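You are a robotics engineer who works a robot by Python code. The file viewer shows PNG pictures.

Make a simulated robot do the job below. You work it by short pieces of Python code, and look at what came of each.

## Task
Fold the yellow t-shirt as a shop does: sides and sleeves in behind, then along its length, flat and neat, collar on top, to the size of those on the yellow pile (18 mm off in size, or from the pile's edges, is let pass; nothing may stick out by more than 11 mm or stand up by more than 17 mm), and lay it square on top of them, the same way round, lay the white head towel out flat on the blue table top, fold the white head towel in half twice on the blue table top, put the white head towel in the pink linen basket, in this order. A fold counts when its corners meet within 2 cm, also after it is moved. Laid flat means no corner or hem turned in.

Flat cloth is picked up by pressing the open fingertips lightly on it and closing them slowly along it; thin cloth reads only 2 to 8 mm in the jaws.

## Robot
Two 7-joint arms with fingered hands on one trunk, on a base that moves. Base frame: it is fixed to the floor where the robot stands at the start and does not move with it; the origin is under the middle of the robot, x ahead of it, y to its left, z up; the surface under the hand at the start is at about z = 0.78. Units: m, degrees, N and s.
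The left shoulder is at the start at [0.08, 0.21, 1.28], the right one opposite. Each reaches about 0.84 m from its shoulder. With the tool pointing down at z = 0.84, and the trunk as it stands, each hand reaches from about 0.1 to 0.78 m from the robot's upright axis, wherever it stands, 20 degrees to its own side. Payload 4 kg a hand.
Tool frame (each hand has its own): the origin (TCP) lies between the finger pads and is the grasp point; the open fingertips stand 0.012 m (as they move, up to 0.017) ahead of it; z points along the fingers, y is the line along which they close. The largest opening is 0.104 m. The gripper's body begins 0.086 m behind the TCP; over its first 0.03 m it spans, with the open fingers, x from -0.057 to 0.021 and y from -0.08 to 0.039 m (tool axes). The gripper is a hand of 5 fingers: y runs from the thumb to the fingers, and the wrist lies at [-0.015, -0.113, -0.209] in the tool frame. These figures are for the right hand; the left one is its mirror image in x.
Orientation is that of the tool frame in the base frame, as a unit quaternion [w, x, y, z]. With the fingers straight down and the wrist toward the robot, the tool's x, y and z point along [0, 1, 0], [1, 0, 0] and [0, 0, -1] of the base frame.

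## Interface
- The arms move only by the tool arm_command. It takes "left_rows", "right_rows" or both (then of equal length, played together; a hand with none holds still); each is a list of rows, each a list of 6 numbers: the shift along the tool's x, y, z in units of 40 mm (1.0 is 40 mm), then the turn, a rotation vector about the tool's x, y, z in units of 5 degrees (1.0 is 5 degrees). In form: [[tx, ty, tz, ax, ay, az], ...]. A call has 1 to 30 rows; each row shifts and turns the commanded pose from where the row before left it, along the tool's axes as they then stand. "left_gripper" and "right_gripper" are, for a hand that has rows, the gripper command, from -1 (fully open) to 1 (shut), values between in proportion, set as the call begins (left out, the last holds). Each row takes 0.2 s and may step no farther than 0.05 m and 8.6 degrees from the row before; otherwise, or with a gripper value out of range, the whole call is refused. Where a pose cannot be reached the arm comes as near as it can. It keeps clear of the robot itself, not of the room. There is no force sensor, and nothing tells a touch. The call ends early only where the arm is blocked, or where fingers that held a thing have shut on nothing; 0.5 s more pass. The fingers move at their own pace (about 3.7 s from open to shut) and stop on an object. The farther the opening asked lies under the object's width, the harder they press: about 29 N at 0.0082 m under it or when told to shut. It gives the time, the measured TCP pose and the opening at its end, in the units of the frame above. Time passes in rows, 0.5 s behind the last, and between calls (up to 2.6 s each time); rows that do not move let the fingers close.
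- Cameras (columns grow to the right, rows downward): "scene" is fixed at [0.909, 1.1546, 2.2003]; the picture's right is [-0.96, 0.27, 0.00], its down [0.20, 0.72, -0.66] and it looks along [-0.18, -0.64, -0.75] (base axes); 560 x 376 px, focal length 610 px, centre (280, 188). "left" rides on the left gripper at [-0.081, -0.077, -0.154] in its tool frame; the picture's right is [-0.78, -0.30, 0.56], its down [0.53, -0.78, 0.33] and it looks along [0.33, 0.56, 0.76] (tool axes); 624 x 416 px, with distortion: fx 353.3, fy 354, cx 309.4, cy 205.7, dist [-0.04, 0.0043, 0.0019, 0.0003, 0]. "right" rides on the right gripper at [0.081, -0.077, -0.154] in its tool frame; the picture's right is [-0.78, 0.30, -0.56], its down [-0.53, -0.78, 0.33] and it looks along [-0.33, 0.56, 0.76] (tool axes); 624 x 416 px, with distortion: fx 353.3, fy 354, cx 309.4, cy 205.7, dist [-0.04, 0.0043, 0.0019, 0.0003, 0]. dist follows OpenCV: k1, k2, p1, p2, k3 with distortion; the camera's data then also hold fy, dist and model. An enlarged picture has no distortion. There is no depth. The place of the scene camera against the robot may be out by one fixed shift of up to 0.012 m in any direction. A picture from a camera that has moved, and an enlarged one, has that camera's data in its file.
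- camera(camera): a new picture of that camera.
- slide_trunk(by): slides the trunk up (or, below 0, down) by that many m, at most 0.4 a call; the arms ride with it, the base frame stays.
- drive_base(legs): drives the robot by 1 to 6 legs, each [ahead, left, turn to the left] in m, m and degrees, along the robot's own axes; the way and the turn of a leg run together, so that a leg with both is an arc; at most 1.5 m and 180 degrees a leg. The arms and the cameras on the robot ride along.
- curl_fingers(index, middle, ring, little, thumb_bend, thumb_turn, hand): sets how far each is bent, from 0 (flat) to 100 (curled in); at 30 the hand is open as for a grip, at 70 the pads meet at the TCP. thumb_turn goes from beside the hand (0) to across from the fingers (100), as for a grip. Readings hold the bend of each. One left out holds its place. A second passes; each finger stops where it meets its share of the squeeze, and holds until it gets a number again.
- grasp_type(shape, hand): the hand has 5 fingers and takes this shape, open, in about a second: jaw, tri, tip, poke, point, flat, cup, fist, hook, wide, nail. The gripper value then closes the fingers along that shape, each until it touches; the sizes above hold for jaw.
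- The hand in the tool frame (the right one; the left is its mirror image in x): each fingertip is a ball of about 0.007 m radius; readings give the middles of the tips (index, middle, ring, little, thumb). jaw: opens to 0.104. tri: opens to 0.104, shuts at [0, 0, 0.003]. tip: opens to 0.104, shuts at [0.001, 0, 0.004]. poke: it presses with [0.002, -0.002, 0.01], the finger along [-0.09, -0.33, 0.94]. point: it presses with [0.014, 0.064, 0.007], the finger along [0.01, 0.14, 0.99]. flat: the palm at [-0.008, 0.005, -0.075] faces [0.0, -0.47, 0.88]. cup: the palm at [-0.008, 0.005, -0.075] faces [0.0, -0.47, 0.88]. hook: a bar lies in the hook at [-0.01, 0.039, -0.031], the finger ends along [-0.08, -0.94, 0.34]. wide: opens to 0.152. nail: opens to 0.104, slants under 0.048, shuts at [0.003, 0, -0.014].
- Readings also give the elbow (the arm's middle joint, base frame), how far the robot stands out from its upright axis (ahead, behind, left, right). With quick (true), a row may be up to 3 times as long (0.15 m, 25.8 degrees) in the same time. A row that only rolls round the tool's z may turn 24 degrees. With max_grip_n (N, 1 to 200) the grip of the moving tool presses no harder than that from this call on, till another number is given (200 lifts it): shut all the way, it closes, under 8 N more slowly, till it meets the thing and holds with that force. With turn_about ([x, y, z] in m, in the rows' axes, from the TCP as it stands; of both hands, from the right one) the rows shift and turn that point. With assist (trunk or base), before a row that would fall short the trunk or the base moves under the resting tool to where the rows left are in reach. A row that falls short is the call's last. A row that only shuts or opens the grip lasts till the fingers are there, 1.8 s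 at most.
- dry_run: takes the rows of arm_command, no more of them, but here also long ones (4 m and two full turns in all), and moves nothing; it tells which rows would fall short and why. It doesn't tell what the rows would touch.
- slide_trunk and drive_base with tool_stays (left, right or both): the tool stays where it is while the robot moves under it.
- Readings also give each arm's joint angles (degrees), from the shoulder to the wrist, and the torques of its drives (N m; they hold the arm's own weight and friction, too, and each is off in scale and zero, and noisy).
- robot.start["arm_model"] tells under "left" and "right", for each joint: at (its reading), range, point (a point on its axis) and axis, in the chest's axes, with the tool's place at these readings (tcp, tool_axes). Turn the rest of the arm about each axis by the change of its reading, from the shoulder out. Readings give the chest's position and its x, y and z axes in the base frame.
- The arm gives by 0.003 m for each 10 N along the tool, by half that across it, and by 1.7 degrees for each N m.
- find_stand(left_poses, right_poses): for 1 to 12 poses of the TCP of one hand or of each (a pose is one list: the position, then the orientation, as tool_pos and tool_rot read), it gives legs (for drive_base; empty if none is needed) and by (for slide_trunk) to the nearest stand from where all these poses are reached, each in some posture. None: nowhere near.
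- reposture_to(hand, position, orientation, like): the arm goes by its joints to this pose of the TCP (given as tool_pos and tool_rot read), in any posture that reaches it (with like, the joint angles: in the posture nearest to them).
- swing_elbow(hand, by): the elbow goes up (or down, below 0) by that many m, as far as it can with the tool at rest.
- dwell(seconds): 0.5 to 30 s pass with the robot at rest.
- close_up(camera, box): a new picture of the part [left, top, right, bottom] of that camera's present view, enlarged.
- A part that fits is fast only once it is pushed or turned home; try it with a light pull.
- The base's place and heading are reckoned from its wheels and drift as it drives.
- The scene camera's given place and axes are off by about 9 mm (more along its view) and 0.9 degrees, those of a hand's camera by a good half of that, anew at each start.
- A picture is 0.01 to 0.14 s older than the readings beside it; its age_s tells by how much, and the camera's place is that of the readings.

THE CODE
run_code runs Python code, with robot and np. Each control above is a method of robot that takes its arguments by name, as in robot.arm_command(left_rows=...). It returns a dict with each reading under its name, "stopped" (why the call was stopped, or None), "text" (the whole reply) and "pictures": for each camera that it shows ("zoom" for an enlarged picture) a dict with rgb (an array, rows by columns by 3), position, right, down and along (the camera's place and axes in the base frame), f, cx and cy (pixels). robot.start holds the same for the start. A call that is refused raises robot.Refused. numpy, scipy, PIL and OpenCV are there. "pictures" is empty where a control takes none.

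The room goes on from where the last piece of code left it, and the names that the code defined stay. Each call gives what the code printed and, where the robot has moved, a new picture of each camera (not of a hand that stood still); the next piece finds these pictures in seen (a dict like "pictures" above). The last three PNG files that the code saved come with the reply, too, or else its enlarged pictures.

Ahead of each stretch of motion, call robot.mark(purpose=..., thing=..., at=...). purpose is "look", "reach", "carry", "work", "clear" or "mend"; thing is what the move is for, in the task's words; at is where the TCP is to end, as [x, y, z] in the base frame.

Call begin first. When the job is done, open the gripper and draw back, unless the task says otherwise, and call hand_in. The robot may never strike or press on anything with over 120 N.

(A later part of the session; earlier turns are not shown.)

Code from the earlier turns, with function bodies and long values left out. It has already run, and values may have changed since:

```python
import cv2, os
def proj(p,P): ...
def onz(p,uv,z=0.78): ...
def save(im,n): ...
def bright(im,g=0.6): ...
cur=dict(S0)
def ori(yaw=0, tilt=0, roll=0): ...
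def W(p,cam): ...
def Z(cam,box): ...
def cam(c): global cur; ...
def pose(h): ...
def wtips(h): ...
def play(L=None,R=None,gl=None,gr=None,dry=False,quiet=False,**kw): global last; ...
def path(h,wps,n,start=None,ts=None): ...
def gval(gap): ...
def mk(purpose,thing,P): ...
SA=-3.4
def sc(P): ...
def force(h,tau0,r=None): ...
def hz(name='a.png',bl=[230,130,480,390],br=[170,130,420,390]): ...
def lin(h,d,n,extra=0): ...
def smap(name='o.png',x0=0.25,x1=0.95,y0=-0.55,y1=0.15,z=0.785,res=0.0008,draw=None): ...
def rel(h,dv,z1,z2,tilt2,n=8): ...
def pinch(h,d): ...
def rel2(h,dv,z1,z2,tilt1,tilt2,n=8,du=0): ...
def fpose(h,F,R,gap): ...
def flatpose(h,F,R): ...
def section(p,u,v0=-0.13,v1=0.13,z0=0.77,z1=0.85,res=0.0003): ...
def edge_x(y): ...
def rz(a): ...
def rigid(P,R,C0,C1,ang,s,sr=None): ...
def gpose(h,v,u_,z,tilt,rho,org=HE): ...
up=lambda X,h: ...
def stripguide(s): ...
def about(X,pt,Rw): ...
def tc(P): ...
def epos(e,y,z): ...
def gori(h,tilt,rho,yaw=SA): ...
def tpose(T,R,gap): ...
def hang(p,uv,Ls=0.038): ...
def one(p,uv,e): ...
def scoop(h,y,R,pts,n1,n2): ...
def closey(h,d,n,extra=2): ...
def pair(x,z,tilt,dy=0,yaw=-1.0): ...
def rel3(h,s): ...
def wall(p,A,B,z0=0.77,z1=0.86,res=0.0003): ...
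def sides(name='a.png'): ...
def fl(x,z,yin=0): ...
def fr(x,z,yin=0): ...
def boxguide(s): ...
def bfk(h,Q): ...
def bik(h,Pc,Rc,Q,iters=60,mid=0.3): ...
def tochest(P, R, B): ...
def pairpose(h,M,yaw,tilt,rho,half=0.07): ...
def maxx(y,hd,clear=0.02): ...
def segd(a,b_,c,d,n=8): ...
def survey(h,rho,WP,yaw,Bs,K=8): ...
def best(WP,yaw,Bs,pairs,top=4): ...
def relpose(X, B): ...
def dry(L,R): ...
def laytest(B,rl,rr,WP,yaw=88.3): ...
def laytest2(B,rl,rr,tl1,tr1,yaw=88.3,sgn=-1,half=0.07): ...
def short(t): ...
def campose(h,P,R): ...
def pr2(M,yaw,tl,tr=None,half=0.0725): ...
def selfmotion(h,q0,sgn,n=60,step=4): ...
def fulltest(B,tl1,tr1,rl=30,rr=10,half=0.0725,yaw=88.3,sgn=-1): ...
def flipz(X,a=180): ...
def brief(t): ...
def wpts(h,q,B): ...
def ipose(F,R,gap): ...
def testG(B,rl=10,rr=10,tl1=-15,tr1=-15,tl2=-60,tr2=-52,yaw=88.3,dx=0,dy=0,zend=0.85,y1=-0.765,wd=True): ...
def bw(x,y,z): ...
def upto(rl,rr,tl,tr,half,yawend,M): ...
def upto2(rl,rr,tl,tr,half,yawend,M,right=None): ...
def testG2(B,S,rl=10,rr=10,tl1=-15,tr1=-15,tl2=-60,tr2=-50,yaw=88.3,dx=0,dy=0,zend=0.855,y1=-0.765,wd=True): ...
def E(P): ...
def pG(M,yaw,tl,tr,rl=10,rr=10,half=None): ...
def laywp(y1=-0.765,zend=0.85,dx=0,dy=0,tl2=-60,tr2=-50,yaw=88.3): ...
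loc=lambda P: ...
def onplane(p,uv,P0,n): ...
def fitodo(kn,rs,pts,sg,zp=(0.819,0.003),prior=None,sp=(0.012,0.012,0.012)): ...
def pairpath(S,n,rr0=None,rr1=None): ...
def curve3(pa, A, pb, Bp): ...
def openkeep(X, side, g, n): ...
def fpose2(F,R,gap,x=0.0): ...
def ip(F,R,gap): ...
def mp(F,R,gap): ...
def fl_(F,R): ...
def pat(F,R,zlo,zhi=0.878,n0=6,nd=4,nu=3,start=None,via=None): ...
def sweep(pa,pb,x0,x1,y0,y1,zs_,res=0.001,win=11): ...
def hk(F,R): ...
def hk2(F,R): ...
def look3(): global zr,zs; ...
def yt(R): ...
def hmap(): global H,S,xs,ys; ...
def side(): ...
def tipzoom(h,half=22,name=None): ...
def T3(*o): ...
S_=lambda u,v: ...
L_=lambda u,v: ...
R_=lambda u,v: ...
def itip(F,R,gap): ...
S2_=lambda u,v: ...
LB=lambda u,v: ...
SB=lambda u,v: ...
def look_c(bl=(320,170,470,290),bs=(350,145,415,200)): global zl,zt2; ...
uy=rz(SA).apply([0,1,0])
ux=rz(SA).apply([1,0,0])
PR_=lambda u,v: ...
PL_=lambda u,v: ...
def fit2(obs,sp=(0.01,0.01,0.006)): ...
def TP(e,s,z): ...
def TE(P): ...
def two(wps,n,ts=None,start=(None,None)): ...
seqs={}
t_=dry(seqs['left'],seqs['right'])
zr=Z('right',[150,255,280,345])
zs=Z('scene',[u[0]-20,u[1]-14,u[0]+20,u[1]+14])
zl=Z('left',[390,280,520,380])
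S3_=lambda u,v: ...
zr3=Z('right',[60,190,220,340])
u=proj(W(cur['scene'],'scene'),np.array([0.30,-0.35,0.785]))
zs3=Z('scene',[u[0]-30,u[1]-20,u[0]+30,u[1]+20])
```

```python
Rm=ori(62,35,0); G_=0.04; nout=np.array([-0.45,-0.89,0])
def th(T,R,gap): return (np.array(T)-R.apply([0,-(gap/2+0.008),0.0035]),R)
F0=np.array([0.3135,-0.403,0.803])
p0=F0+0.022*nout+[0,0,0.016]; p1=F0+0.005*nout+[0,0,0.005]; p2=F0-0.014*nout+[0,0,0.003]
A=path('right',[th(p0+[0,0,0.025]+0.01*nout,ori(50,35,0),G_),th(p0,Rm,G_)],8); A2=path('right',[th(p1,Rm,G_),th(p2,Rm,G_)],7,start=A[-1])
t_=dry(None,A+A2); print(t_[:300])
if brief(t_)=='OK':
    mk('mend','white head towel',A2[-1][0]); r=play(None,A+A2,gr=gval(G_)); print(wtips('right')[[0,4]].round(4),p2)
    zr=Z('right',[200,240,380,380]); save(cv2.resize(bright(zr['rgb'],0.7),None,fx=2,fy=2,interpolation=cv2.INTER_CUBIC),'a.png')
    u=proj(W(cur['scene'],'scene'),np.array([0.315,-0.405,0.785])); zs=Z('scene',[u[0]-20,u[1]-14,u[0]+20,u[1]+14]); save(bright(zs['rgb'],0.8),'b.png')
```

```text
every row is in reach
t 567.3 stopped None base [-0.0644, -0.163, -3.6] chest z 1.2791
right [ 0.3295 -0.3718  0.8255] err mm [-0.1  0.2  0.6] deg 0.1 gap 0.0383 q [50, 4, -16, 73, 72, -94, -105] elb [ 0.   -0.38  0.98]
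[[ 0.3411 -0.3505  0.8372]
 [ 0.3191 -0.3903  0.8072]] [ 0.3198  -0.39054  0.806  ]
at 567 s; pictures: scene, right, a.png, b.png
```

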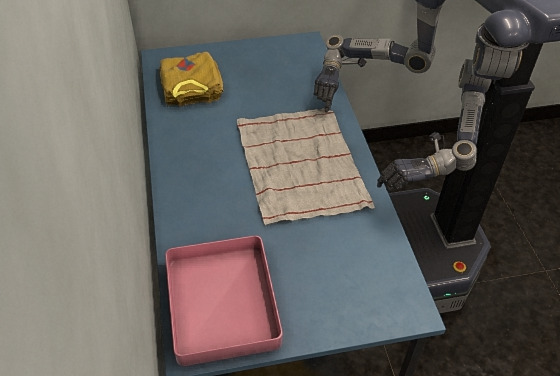

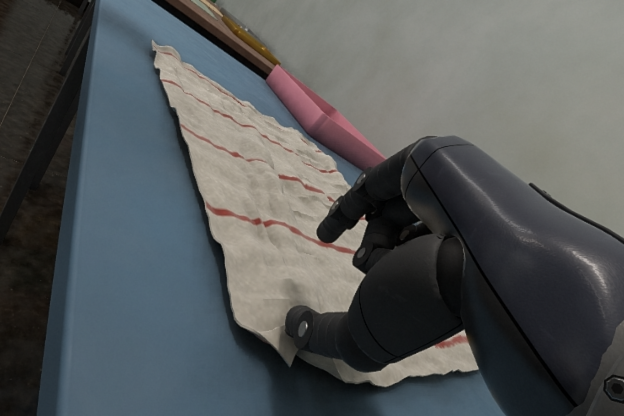

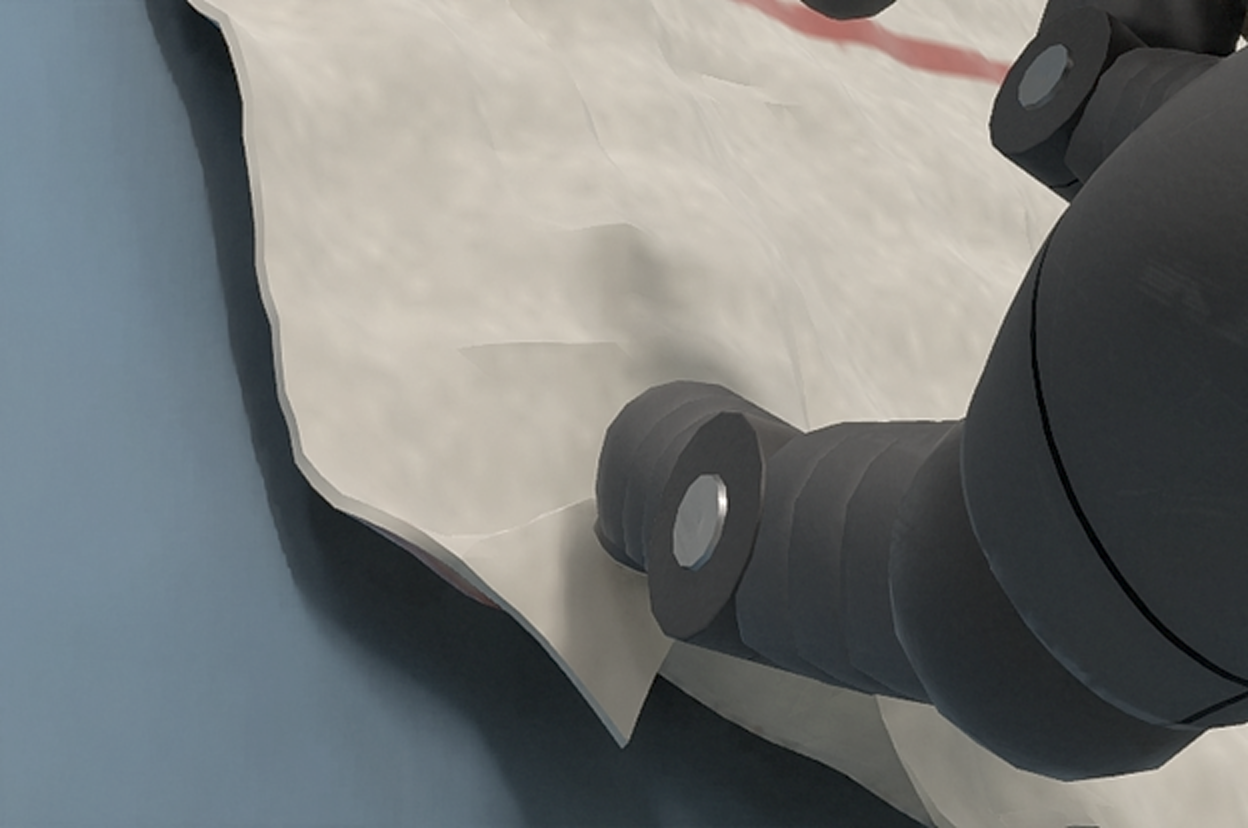

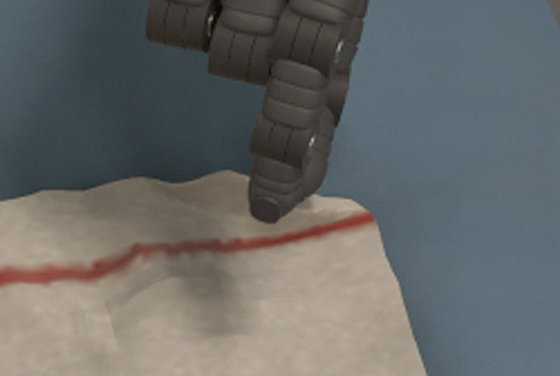

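```python
print(zr['position'])
for z_ in(0.780,0.785,0.79,0.795): print(z_,onz(zr,(625/2,745/2),z_).round(4),onz(zr,(450/2,540/2),z_+0.005).round(4), proj(zs,onz(zr,(625/2,745/2),z_)).round(0))
save(cv2.resize(bright(zs['rgb'],0.8),None,fx=2,fy=2,interpolation=cv2.INTER_CUBIC),'b.png')
```

```text
[ 0.18375988 -0.46821208  0.90592816]
0.78 [ 0.3323 -0.3991  0.78  ] [ 0.3153 -0.3814  0.785 ] [233. 239.]
0.785 [ 0.3264 -0.4018  0.785 ] [ 0.3099 -0.385   0.79  ] [252. 214.]
0.79 [ 0.3205 -0.4046  0.79  ] [ 0.3045 -0.3885  0.795 ] [271. 189.]
0.795 [ 0.3146 -0.4073  0.795 ] [ 0.299  -0.3921  0.8   ] [291. 165.]
at 567 s; pictures: b.png
```

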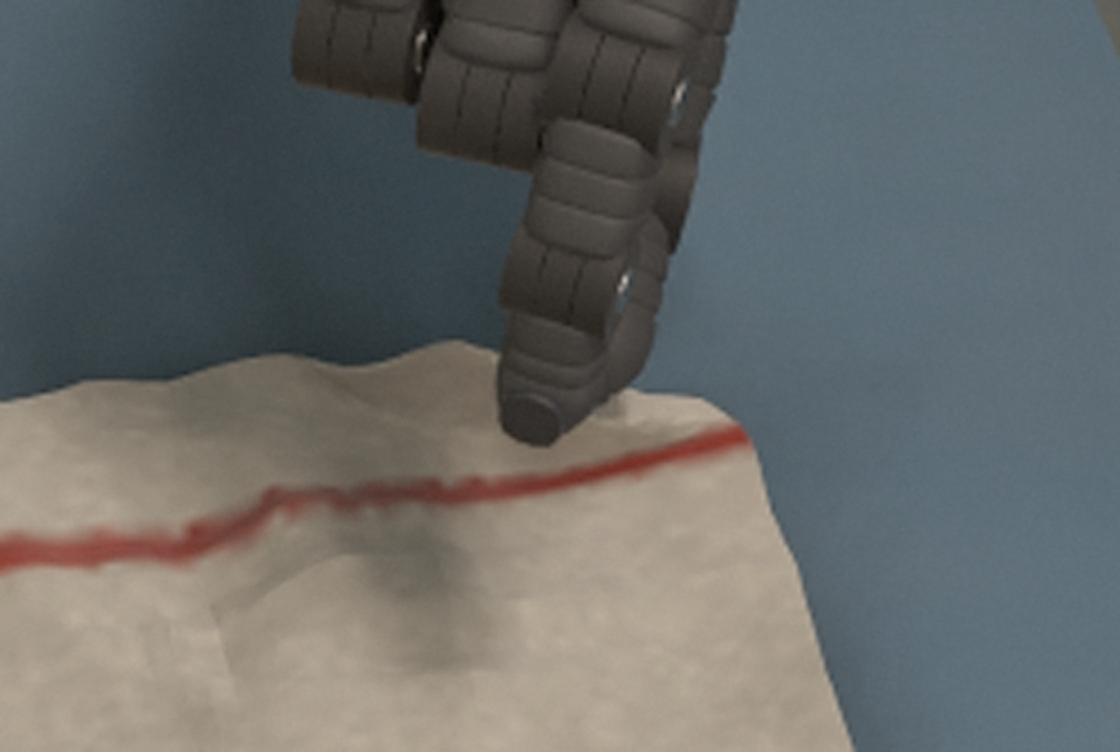

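```python
A=path('right',[th((0.326,-0.387,0.801),Rm,G_),th((0.330,-0.386,0.7905),Rm,G_)],6)
mk('mend','white head towel',A[-1][0]); r=play(None,A); print(wtips('right')[[0,4]].round(4))
def lookc(P=(0.315,-0.405,0.785),box=[200,240,380,380]):
    global zr,zs
    zr=Z('right',box); save(cv2.resize(bright(zr['rgb'],0.7),None,fx=2,fy=2,interpolation=cv2.INTER_CUBIC),'a.png')
    u=proj(W(cur['scene'],'scene'),np.array(P)); zs=Z('scene',[u[0]-20,u[1]-14,u[0]+20,u[1]+14]); save(cv2.resize(bright(zs['rgb'],0.8),None,fx=2,fy=2,interpolation=cv2.INTER_CUBIC),'b.png')
lookc()
```

```text
t 569.0 stopped None base [-0.0644, -0.163, -3.6] chest z 1.2791
right [ 0.3402 -0.3673  0.8095] err mm [0.4 0.2 0.1] deg 0.1 gap 0.0385 q [48, 6, -17, 68, 73, -91, -107] elb [ 0.01 -0.39  0.98]
[[ 0.3518 -0.346   0.8212]
 [ 0.3298 -0.3857  0.7912]]
at 569 s; pictures: scene, right, a.png, b.png
```

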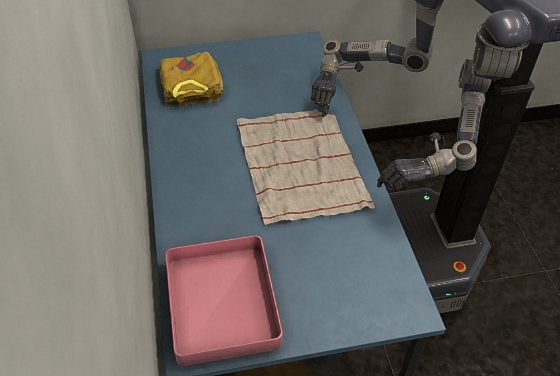

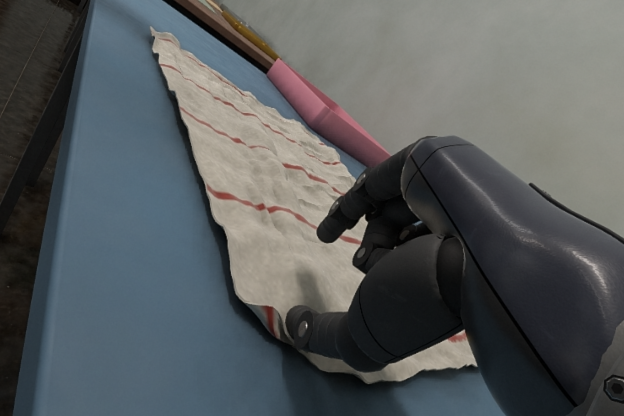

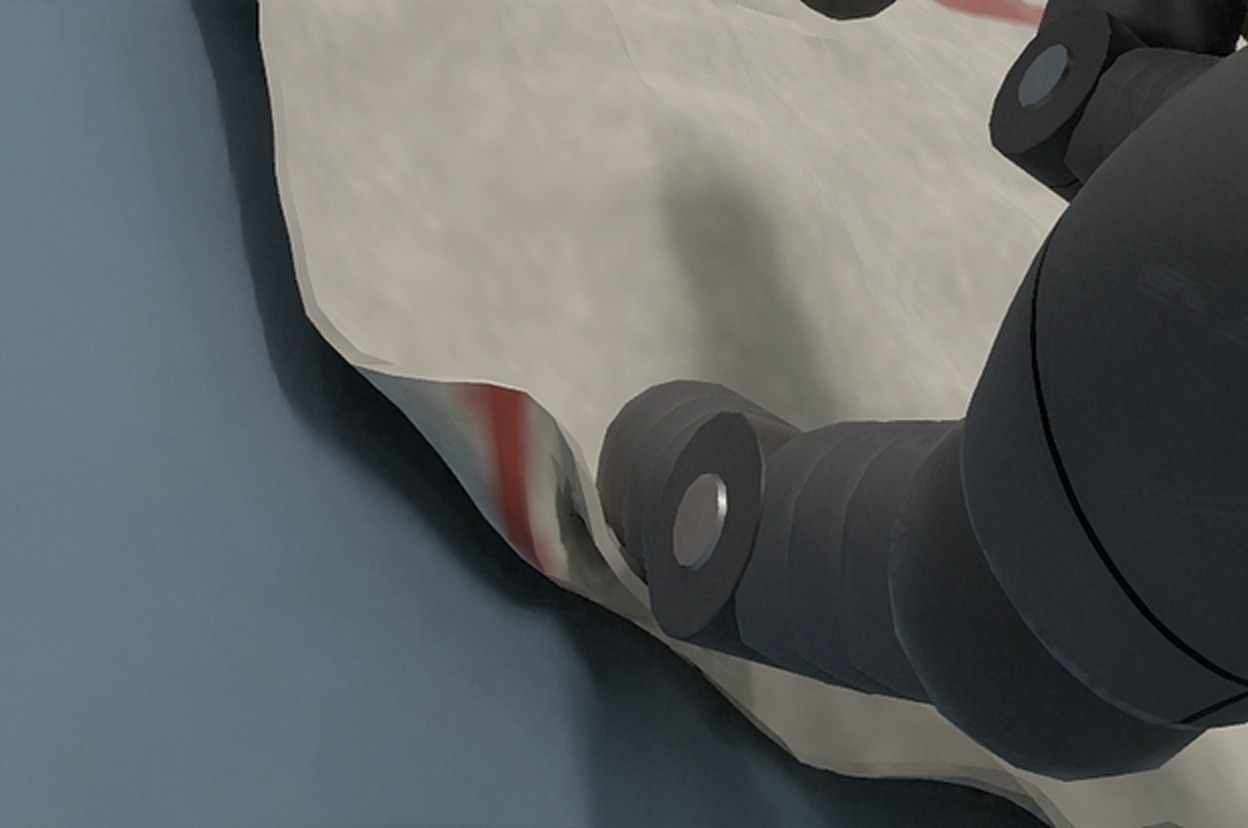

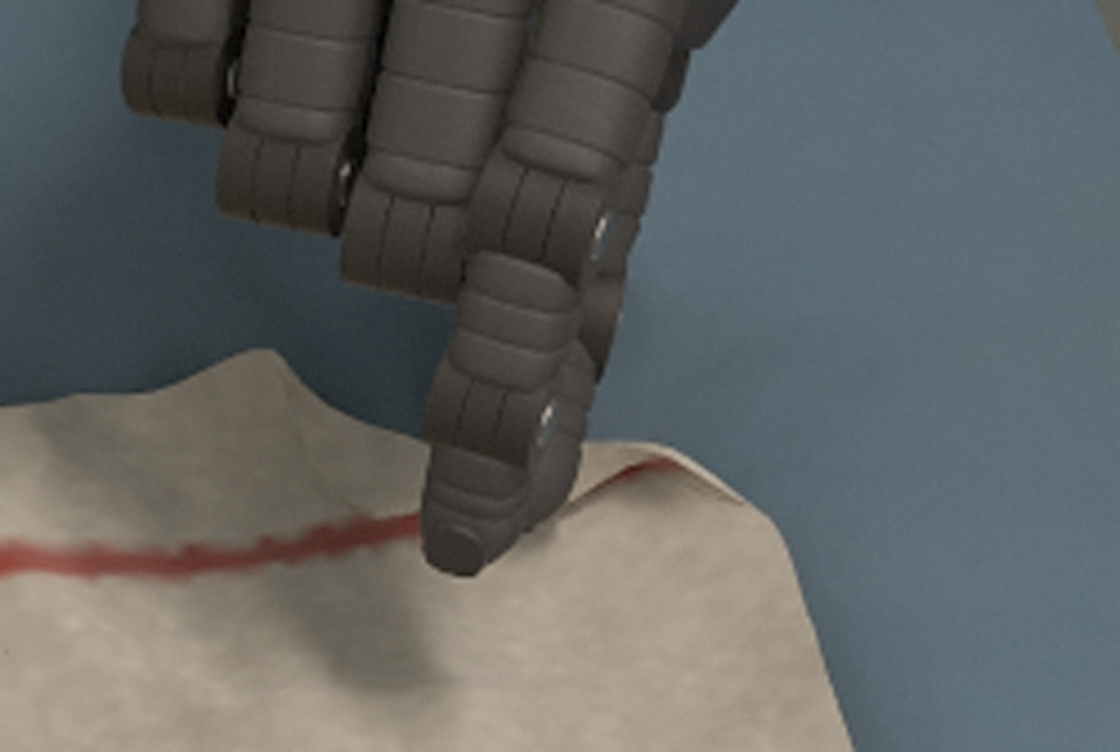

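```python
A=path('right',[th((0.322,-0.397,0.7915),Rm,G_),th((0.312,-0.410,0.7895),Rm,G_),th((0.307,-0.417,0.788),Rm,G_)],7)
mk('mend','white head towel',A[-1][0]); r=play(None,A); print(wtips('right')[[0,4]].round(4))
lookc()
```

```text
t 570.8 stopped None base [-0.0644, -0.163, -3.6] chest z 1.2791
right [ 0.3166 -0.3986  0.8072] err mm [-0.2 -0.1  0.3] deg 0.1 gap 0.0391 q [52, 6, -14, 67, 70, -98, -110] elb [ 0.01 -0.39  0.98]
[[ 0.3282 -0.3773  0.8189]
 [ 0.3073 -0.4162  0.7904]]
at 571 s; pictures: scene, right, a.png, b.png
```

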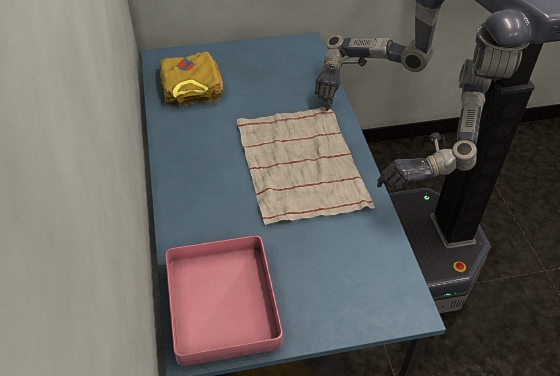

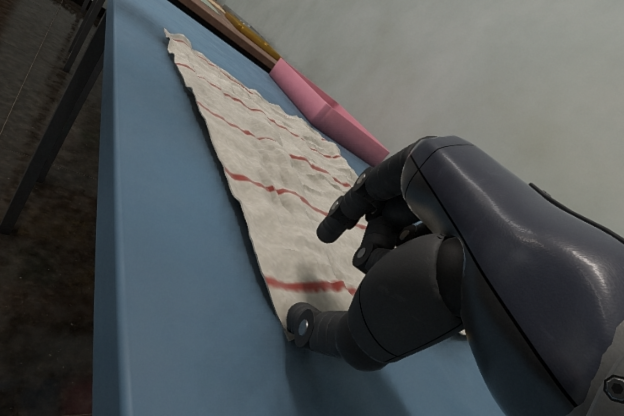

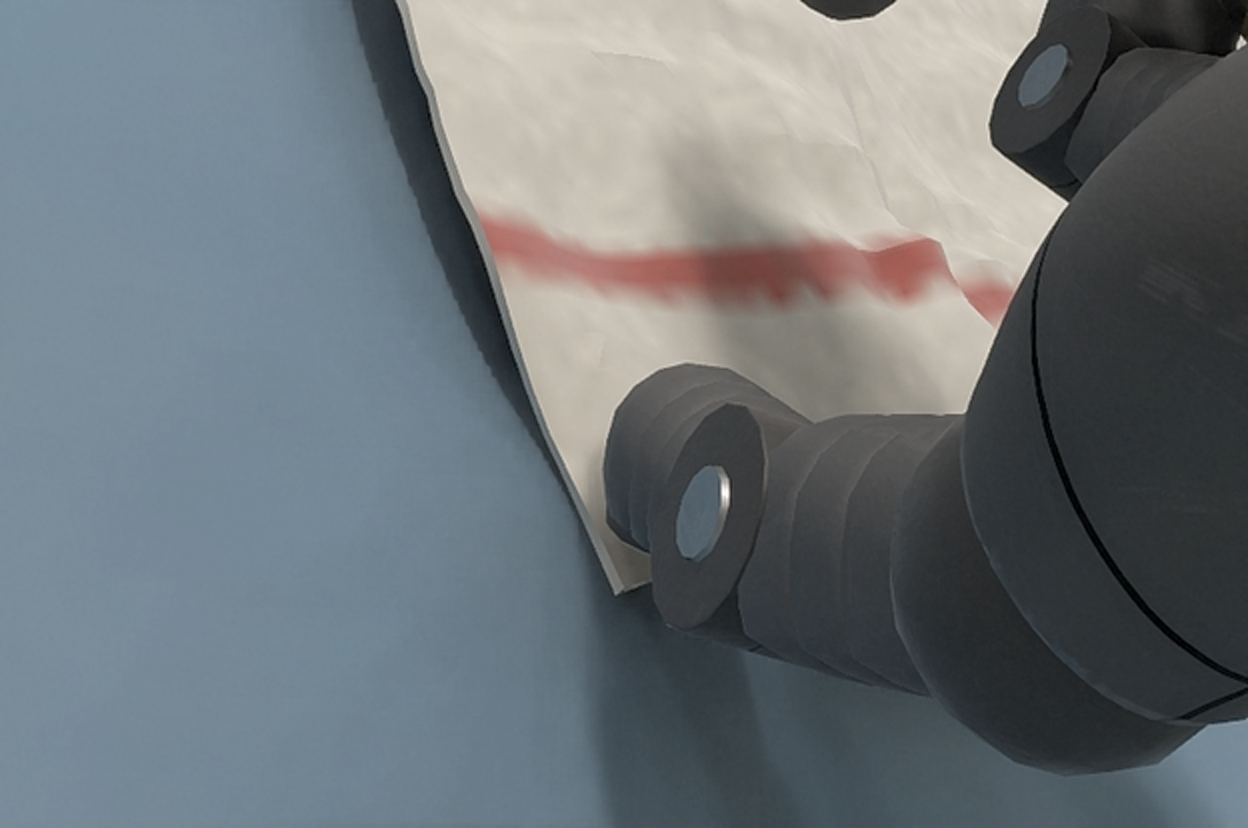

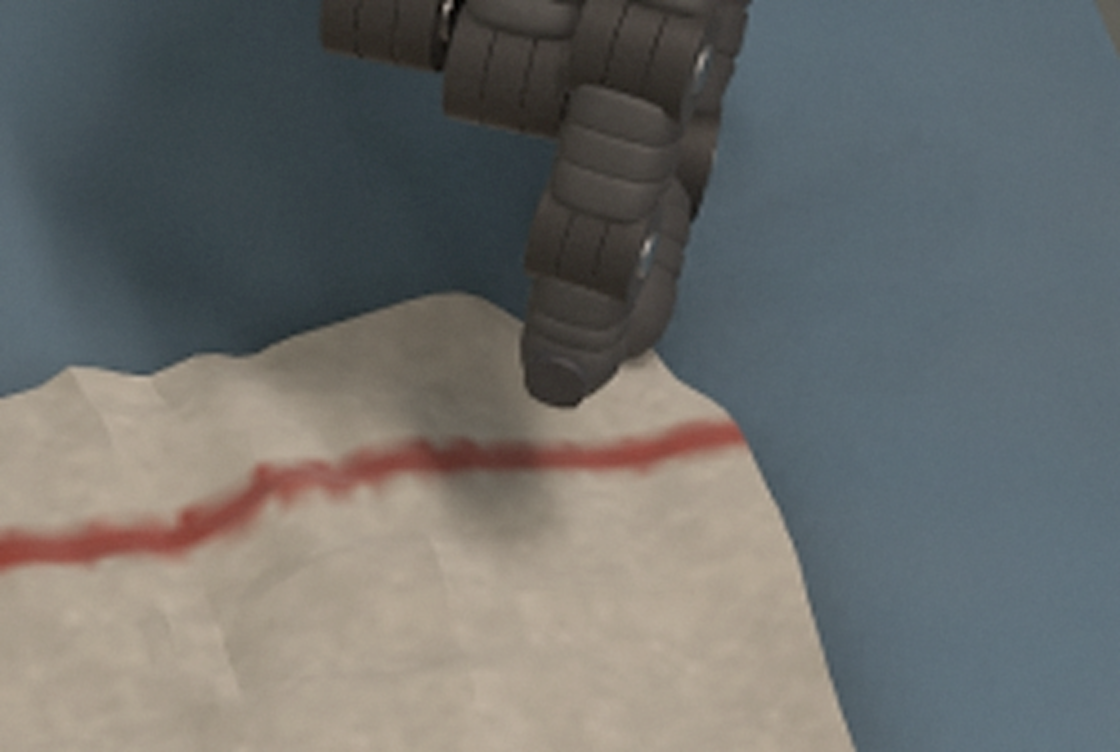

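```python
A=path('right',[th((0.306,-0.418,0.805),Rm,G_),th((0.30,-0.425,0.845),Rm,G_)],6)
mk('clear','white head towel',A[-1][0]); r=play(None,A)
lookc(box=[150,260,350,416])
smap('o.png',0.22,0.78,-0.52,0.14,z=0.782,res=0.0006);
```

```text
t 572.3 stopped None base [-0.0644, -0.163, -3.6] chest z 1.2791
right [ 0.3096 -0.4063  0.864 ] err mm [-0.2  0.2  0.1] deg 0.1 gap 0.0383 q [53, 5, -12, 80, 71, -104, -100] elb [ 0.   -0.38  0.98]
at 572 s; pictures: scene, right, a.png, b.png, o.png
```

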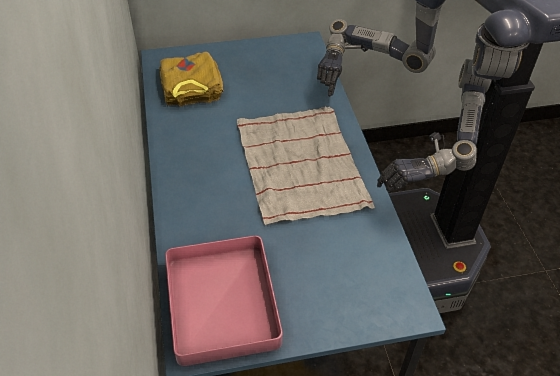

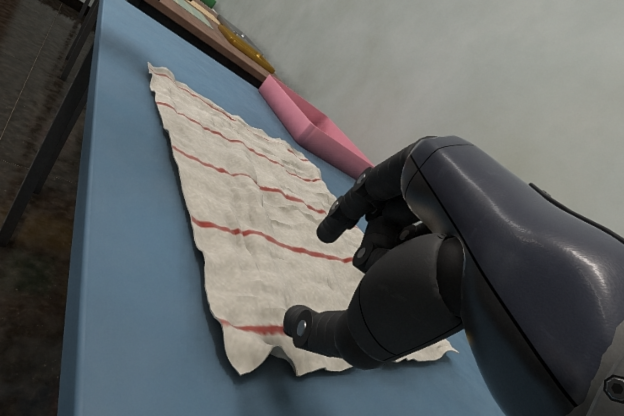

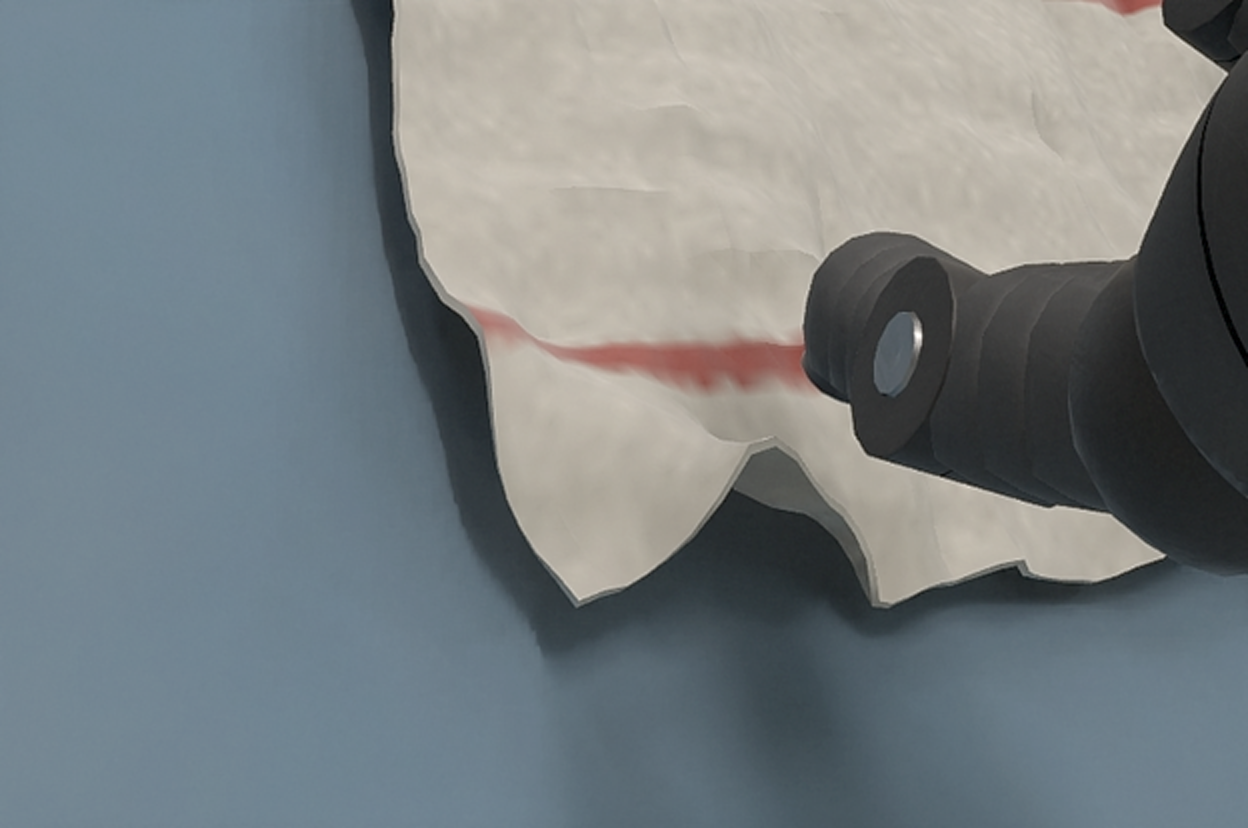

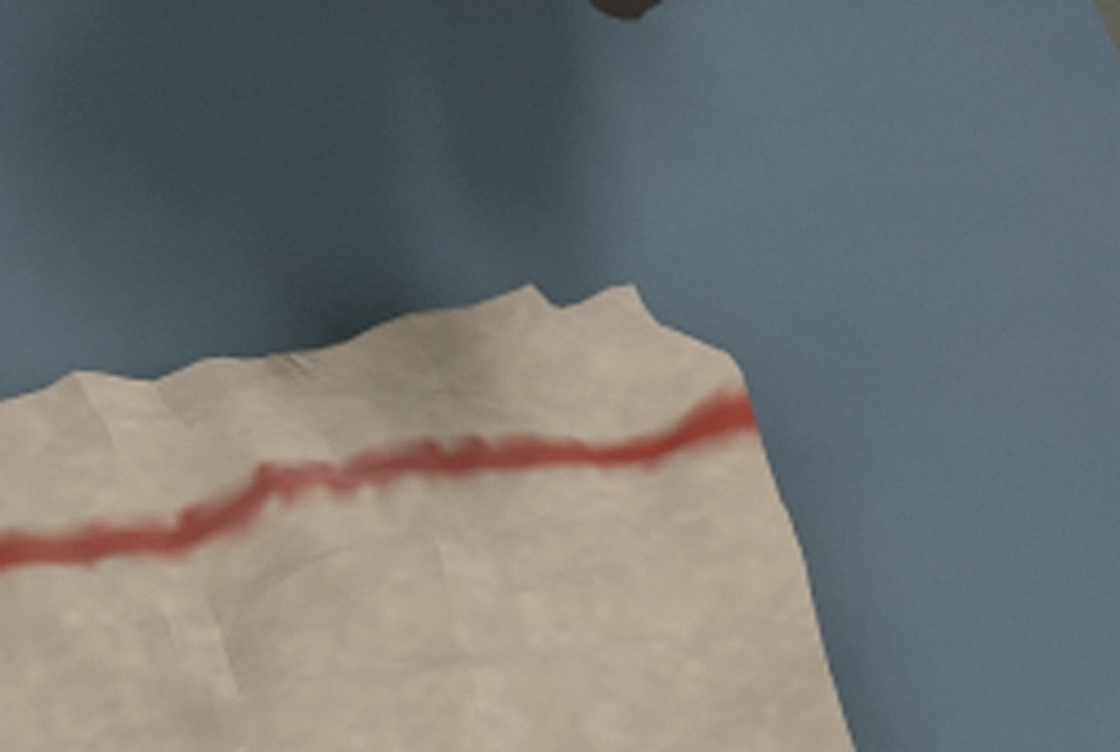

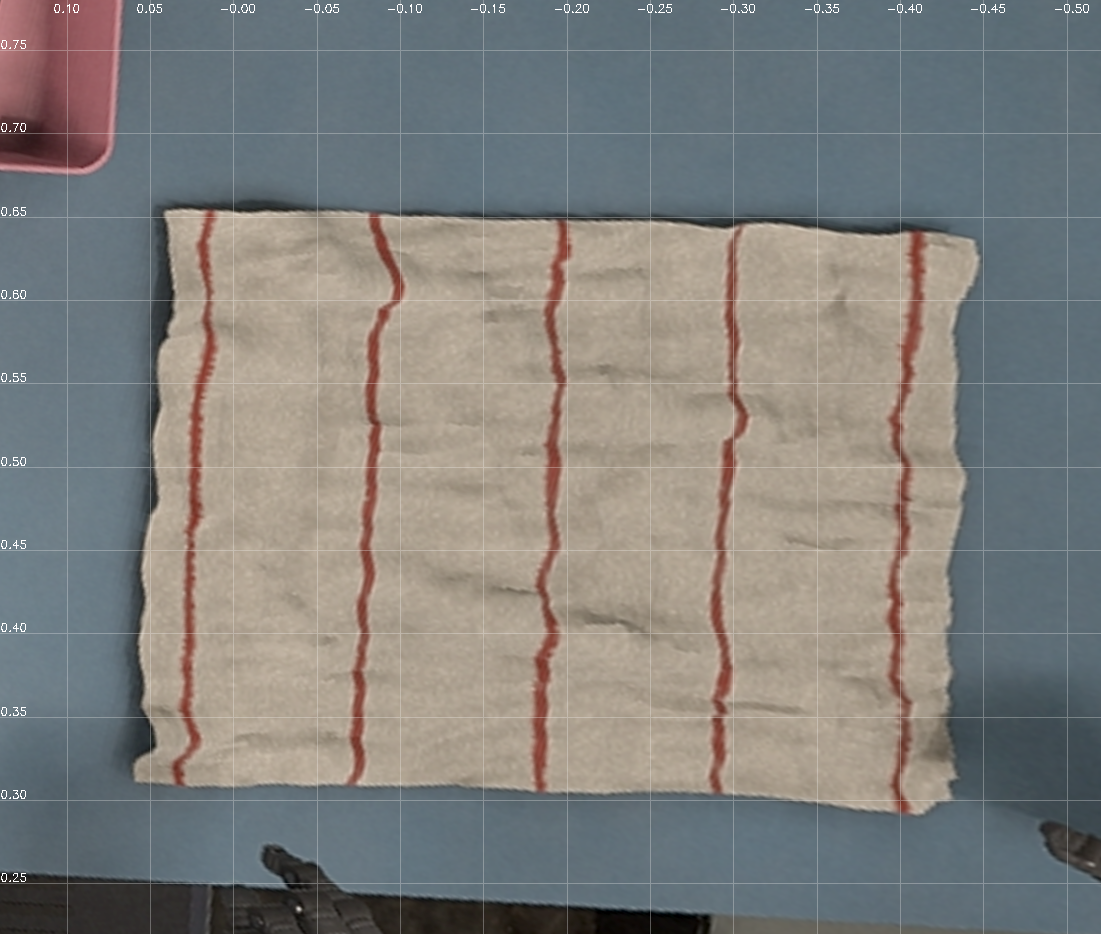

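```python
print('pleat',T3(R_(770,440),S3_(532,285)))
print('tip',T3(R_(578,603),S3_(633,286)))
print('stripe',T3(R_(475,320),S3_(750,412)))
print('valley',T3(R_(882,605),S3_(330,345)))
# far corners: scene + both hand cameras
cam('left');cam('right')
zrf=Z('right',[410,320,480,380]); zlf=Z('left',[365,150,425,200])
u=proj(W(cur['scene'],'scene'),np.array([0.63,-0.42,0.785])); zsr=Z('scene',[u[0]-20,u[1]-14,u[0]+20,u[1]+14])
u=proj(W(cur['scene'],'scene'),np.array([0.64,0.03,0.785])); zsl=Z('scene',[u[0]-20,u[1]-14,u[0]+20,u[1]+14])
save(np.vstack([np.hstack([bright(zrf['rgb'],0.8),bright(zlf['rgb'],0.8)]),cv2.resize(np.hstack([bright(zsr['rgb'],0.8),bright(zsl['rgb'],0.8)]),(1248,419))]),'a.png')
```

```text
pleat (array([ 0.3233, -0.4097,  0.8043]), array([2.4, 2.4]))
tip (array([ 0.3034, -0.4201,  0.79  ]), array([0.5, 0.5]))
stripe (array([ 0.298 , -0.3873,  0.7941]), array([0.4, 0.4]))
valley (array([ 0.347 , -0.4226,  0.7892]), array([3.4, 3.4]))
at 572 s; pictures: a.png
```

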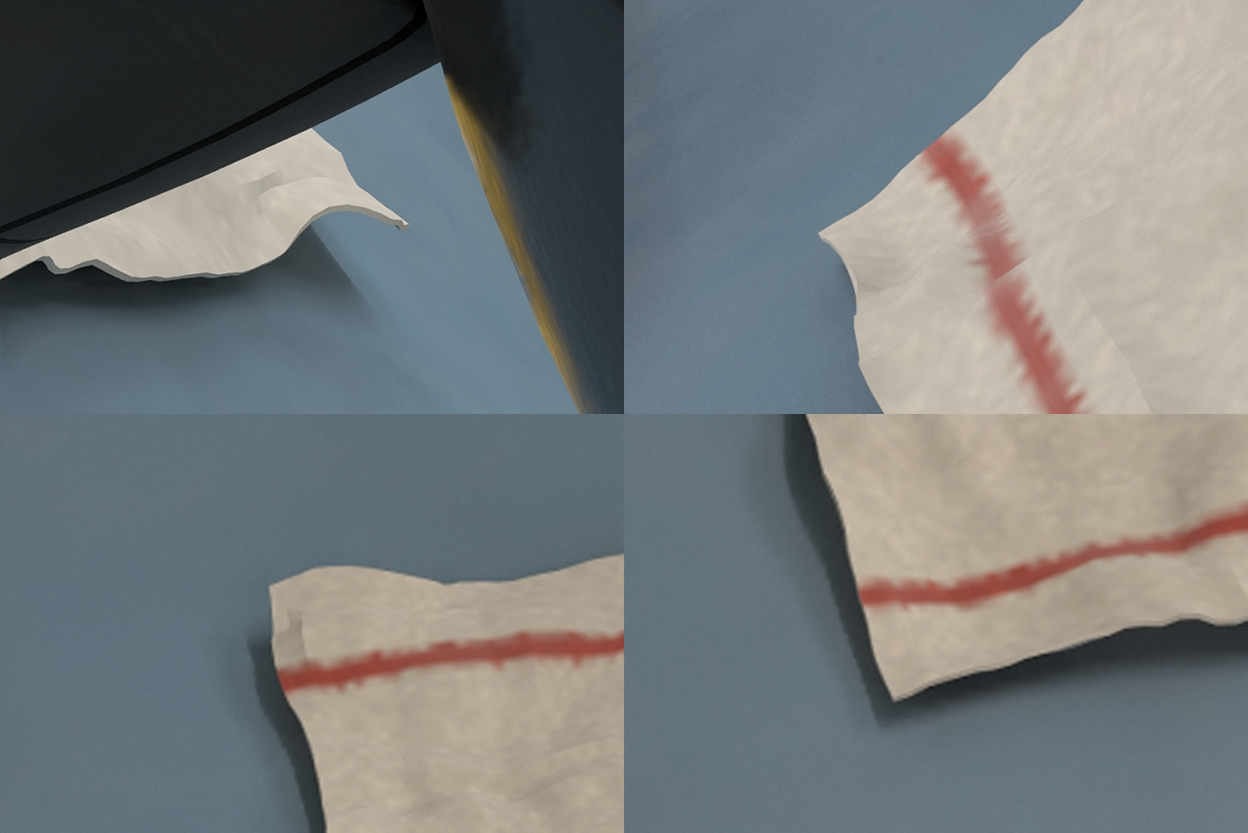

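```python
k_=624/560
print('FR',T3((zrf,(408,225)),(zsr,(270/k_,(586-414)/k_))),'FR ridge',T3((zrf,(345,206)),(zsr,(340/k_,(566-414)/k_))))
print('FL',T3((zlf,(820-624,235)),(zsl,((893-624)/k_,(699-414)/k_))),'FL stripe',T3((zlf,(935-624,143)),(zsl,((861-624)/k_,(596-414)/k_))))
A=path('right',[th((0.324,-0.409,0.822),Rm,G_)],4); A2=path('right',[th((0.321,-0.409,0.805),Rm,G_),th((0.314,-0.411,0.7875),Rm,G_)],5,start=A[-1]); A2+=[A2[-1]]*3
A3=path('right',[th((0.313,-0.412,0.805),Rm,G_),th((0.305,-0.42,0.85),Rm,G_)],6,start=A2[-1])
mk('mend','white head towel',A2[-1][0]); r=play(None,A+A2+A3)
lookc(box=[150,260,350,416])
```

```text
FR (array([ 0.6385, -0.4238,  0.7971]), array([1., 1.])) FR ridge (array([ 0.6208, -0.4207,  0.7981]), array([4.4, 4.4]))
FL (array([0.6541, 0.047 , 0.7881]), array([0.1, 0.1])) FL stripe (array([0.6544, 0.0209, 0.7897]), array([0.2, 0.2]))
t 576.3 stopped None base [-0.0644, -0.163, -3.6] chest z 1.2791
right [ 0.3144 -0.4008  0.8692] err mm [-0.4  0.7  0.3] deg 0.1 gap 0.04 q [52, 5, -12, 81, 71, -103, -99] elb [ 0.   -0.38  0.98]
at 576 s; pictures: scene, right, a.png, b.png
```

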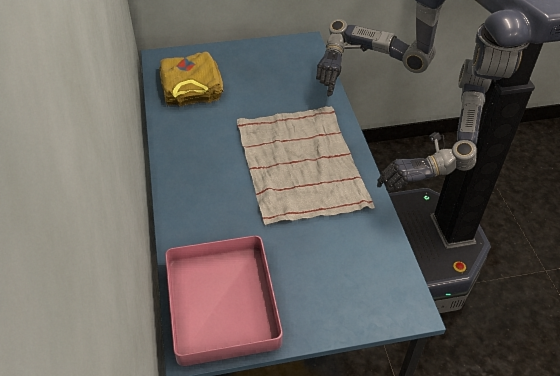

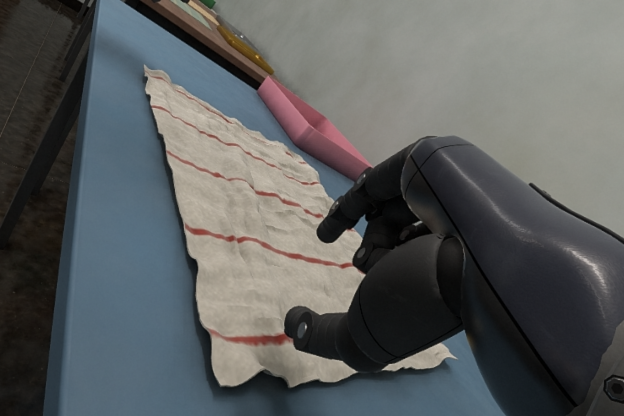

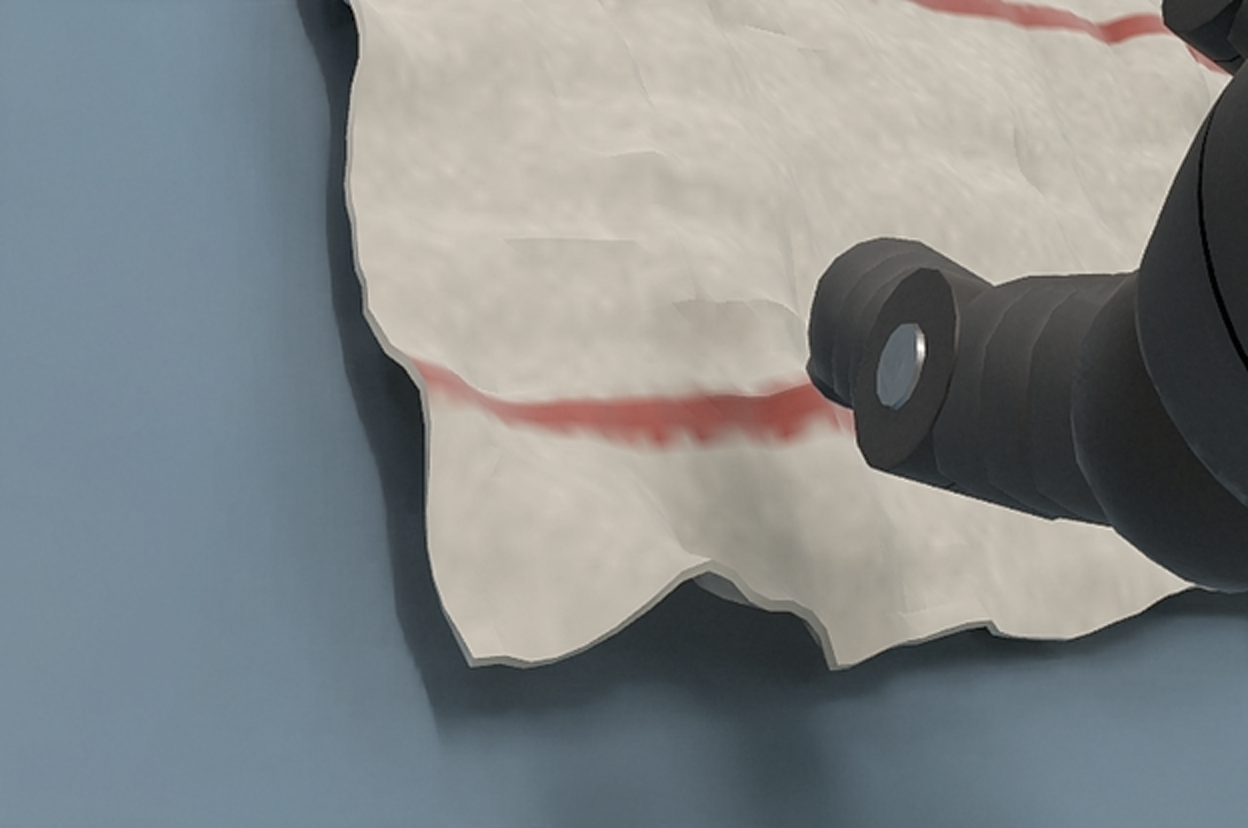

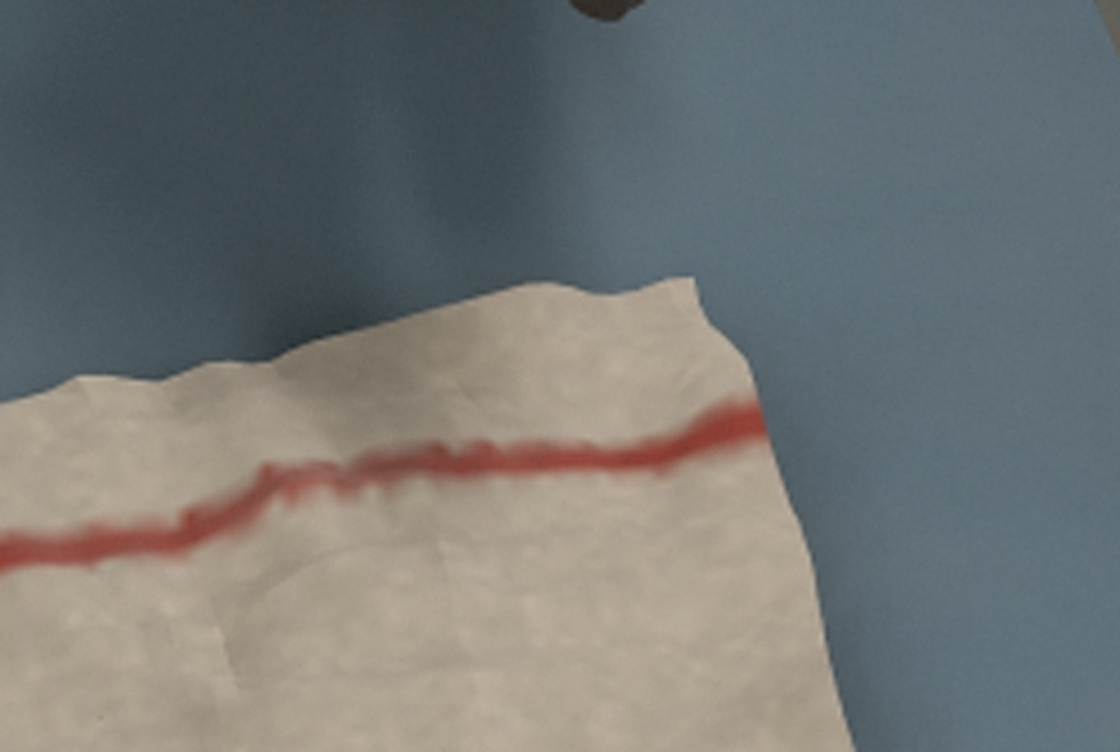

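```python
def edgepts(p,u0,u1,v0,v1,side,step=6):
    a=p['rgb'].astype(float); m=cv2.GaussianBlur(a[...,0]-a[...,2],(0,0),1.0)>-2
    n,lab=cv2.connectedComponents(m.astype(np.uint8)); big=1+np.argmax(np.bincount(lab.ravel())[1:]); m=(lab==big).astype(np.uint8)
    c_=max(cv2.findContours(m,cv2.RETR_EXTERNAL,cv2.CHAIN_APPROX_NONE)[0],key=len)[:,0,:].astype(float)
    c_=c_[(c_[:,0]>1)&(c_[:,0]<m.shape[1]-2)&(c_[:,1]>1)&(c_[:,1]<m.shape[0]-2)]
    return c_
def hem(pa,pb,sel,step=12):
    A=edgepts(pa,0,0,0,0,0); Bp=edgepts(pb,0,0,0,0,0)
    XA=np.array([onz(pa,u,0.787) for u in A]); XB=np.array([onz(pb,u,0.787) for u in Bp]); A=A[sel(XA)][::step]; Bp=Bp[sel(XB)]; out=[]
    for u in A:
        zz=np.arange(0.775,0.815,0.0005); P=np.array([onz(pa,u,z) for z in zz]); uv=proj(pb,P)
        d=np.linalg.norm(uv[:,None]-Bp[None],axis=2).min(1); k=d.argmin()
        if d[k]<1.5: out.append(P[k])
    return np.array(out)
cam('left'); zlf=Z('left',[370,60,560,230])
c3=proj(W(cur['scene'],'scene'),np.array([[x,y,0.785] for x in(0.52,0.68) for y in(-0.14,0.07)])); zsl=Z('scene',[c3[:,0].min(),c3[:,1].min(),c3[:,0].max(),c3[:,1].max()])
Hh=hem(zlf,zsl,lambda X:(X[:,0]>0.625)&(X[:,1]<0.05)&(X[:,1]>-0.13),step=14); print((Hh*1000).round().astype(int).tolist())
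Hh=hem(zlf,zsl,lambda X:(X[:,0]>0.53)&(X[:,0]<0.69)&(X[:,1]>0.035),step=12); print((Hh*1000).round().astype(int).tolist())
save(cv2.resize(bright(zsl['rgb'],0.8),None,fx=2,fy=2),'b.png'); save(cv2.resize(bright(zlf['rgb'],0.8),None,fx=2,fy=2),'a.png')
```

```text
[[651, -131, 785], [650, -123, 787], [652, -115, 787], [651, -105, 786], [652, -96, 785], [652, -86, 785], [653, -77, 783], [654, -69, 785], [655, -61, 787], [655, -53, 790], [656, -45, 793], [657, -35, 792], [656, -27, 792], [655, -19, 795], [657, -9, 794], [655, 1, 793], [656, 13, 790], [655, 23, 790], [656, 35, 787], [655, 45, 788], [628, 45, 789]]
[[656, 35, 787], [655, 44, 788], [636, 45, 787], [605, 45, 792], [589, 48, 792], [577, 49, 790], [569, 49, 786], [555, 50, 785], [535, 52, 789]]
at 576 s; pictures: b.png, a.png
```

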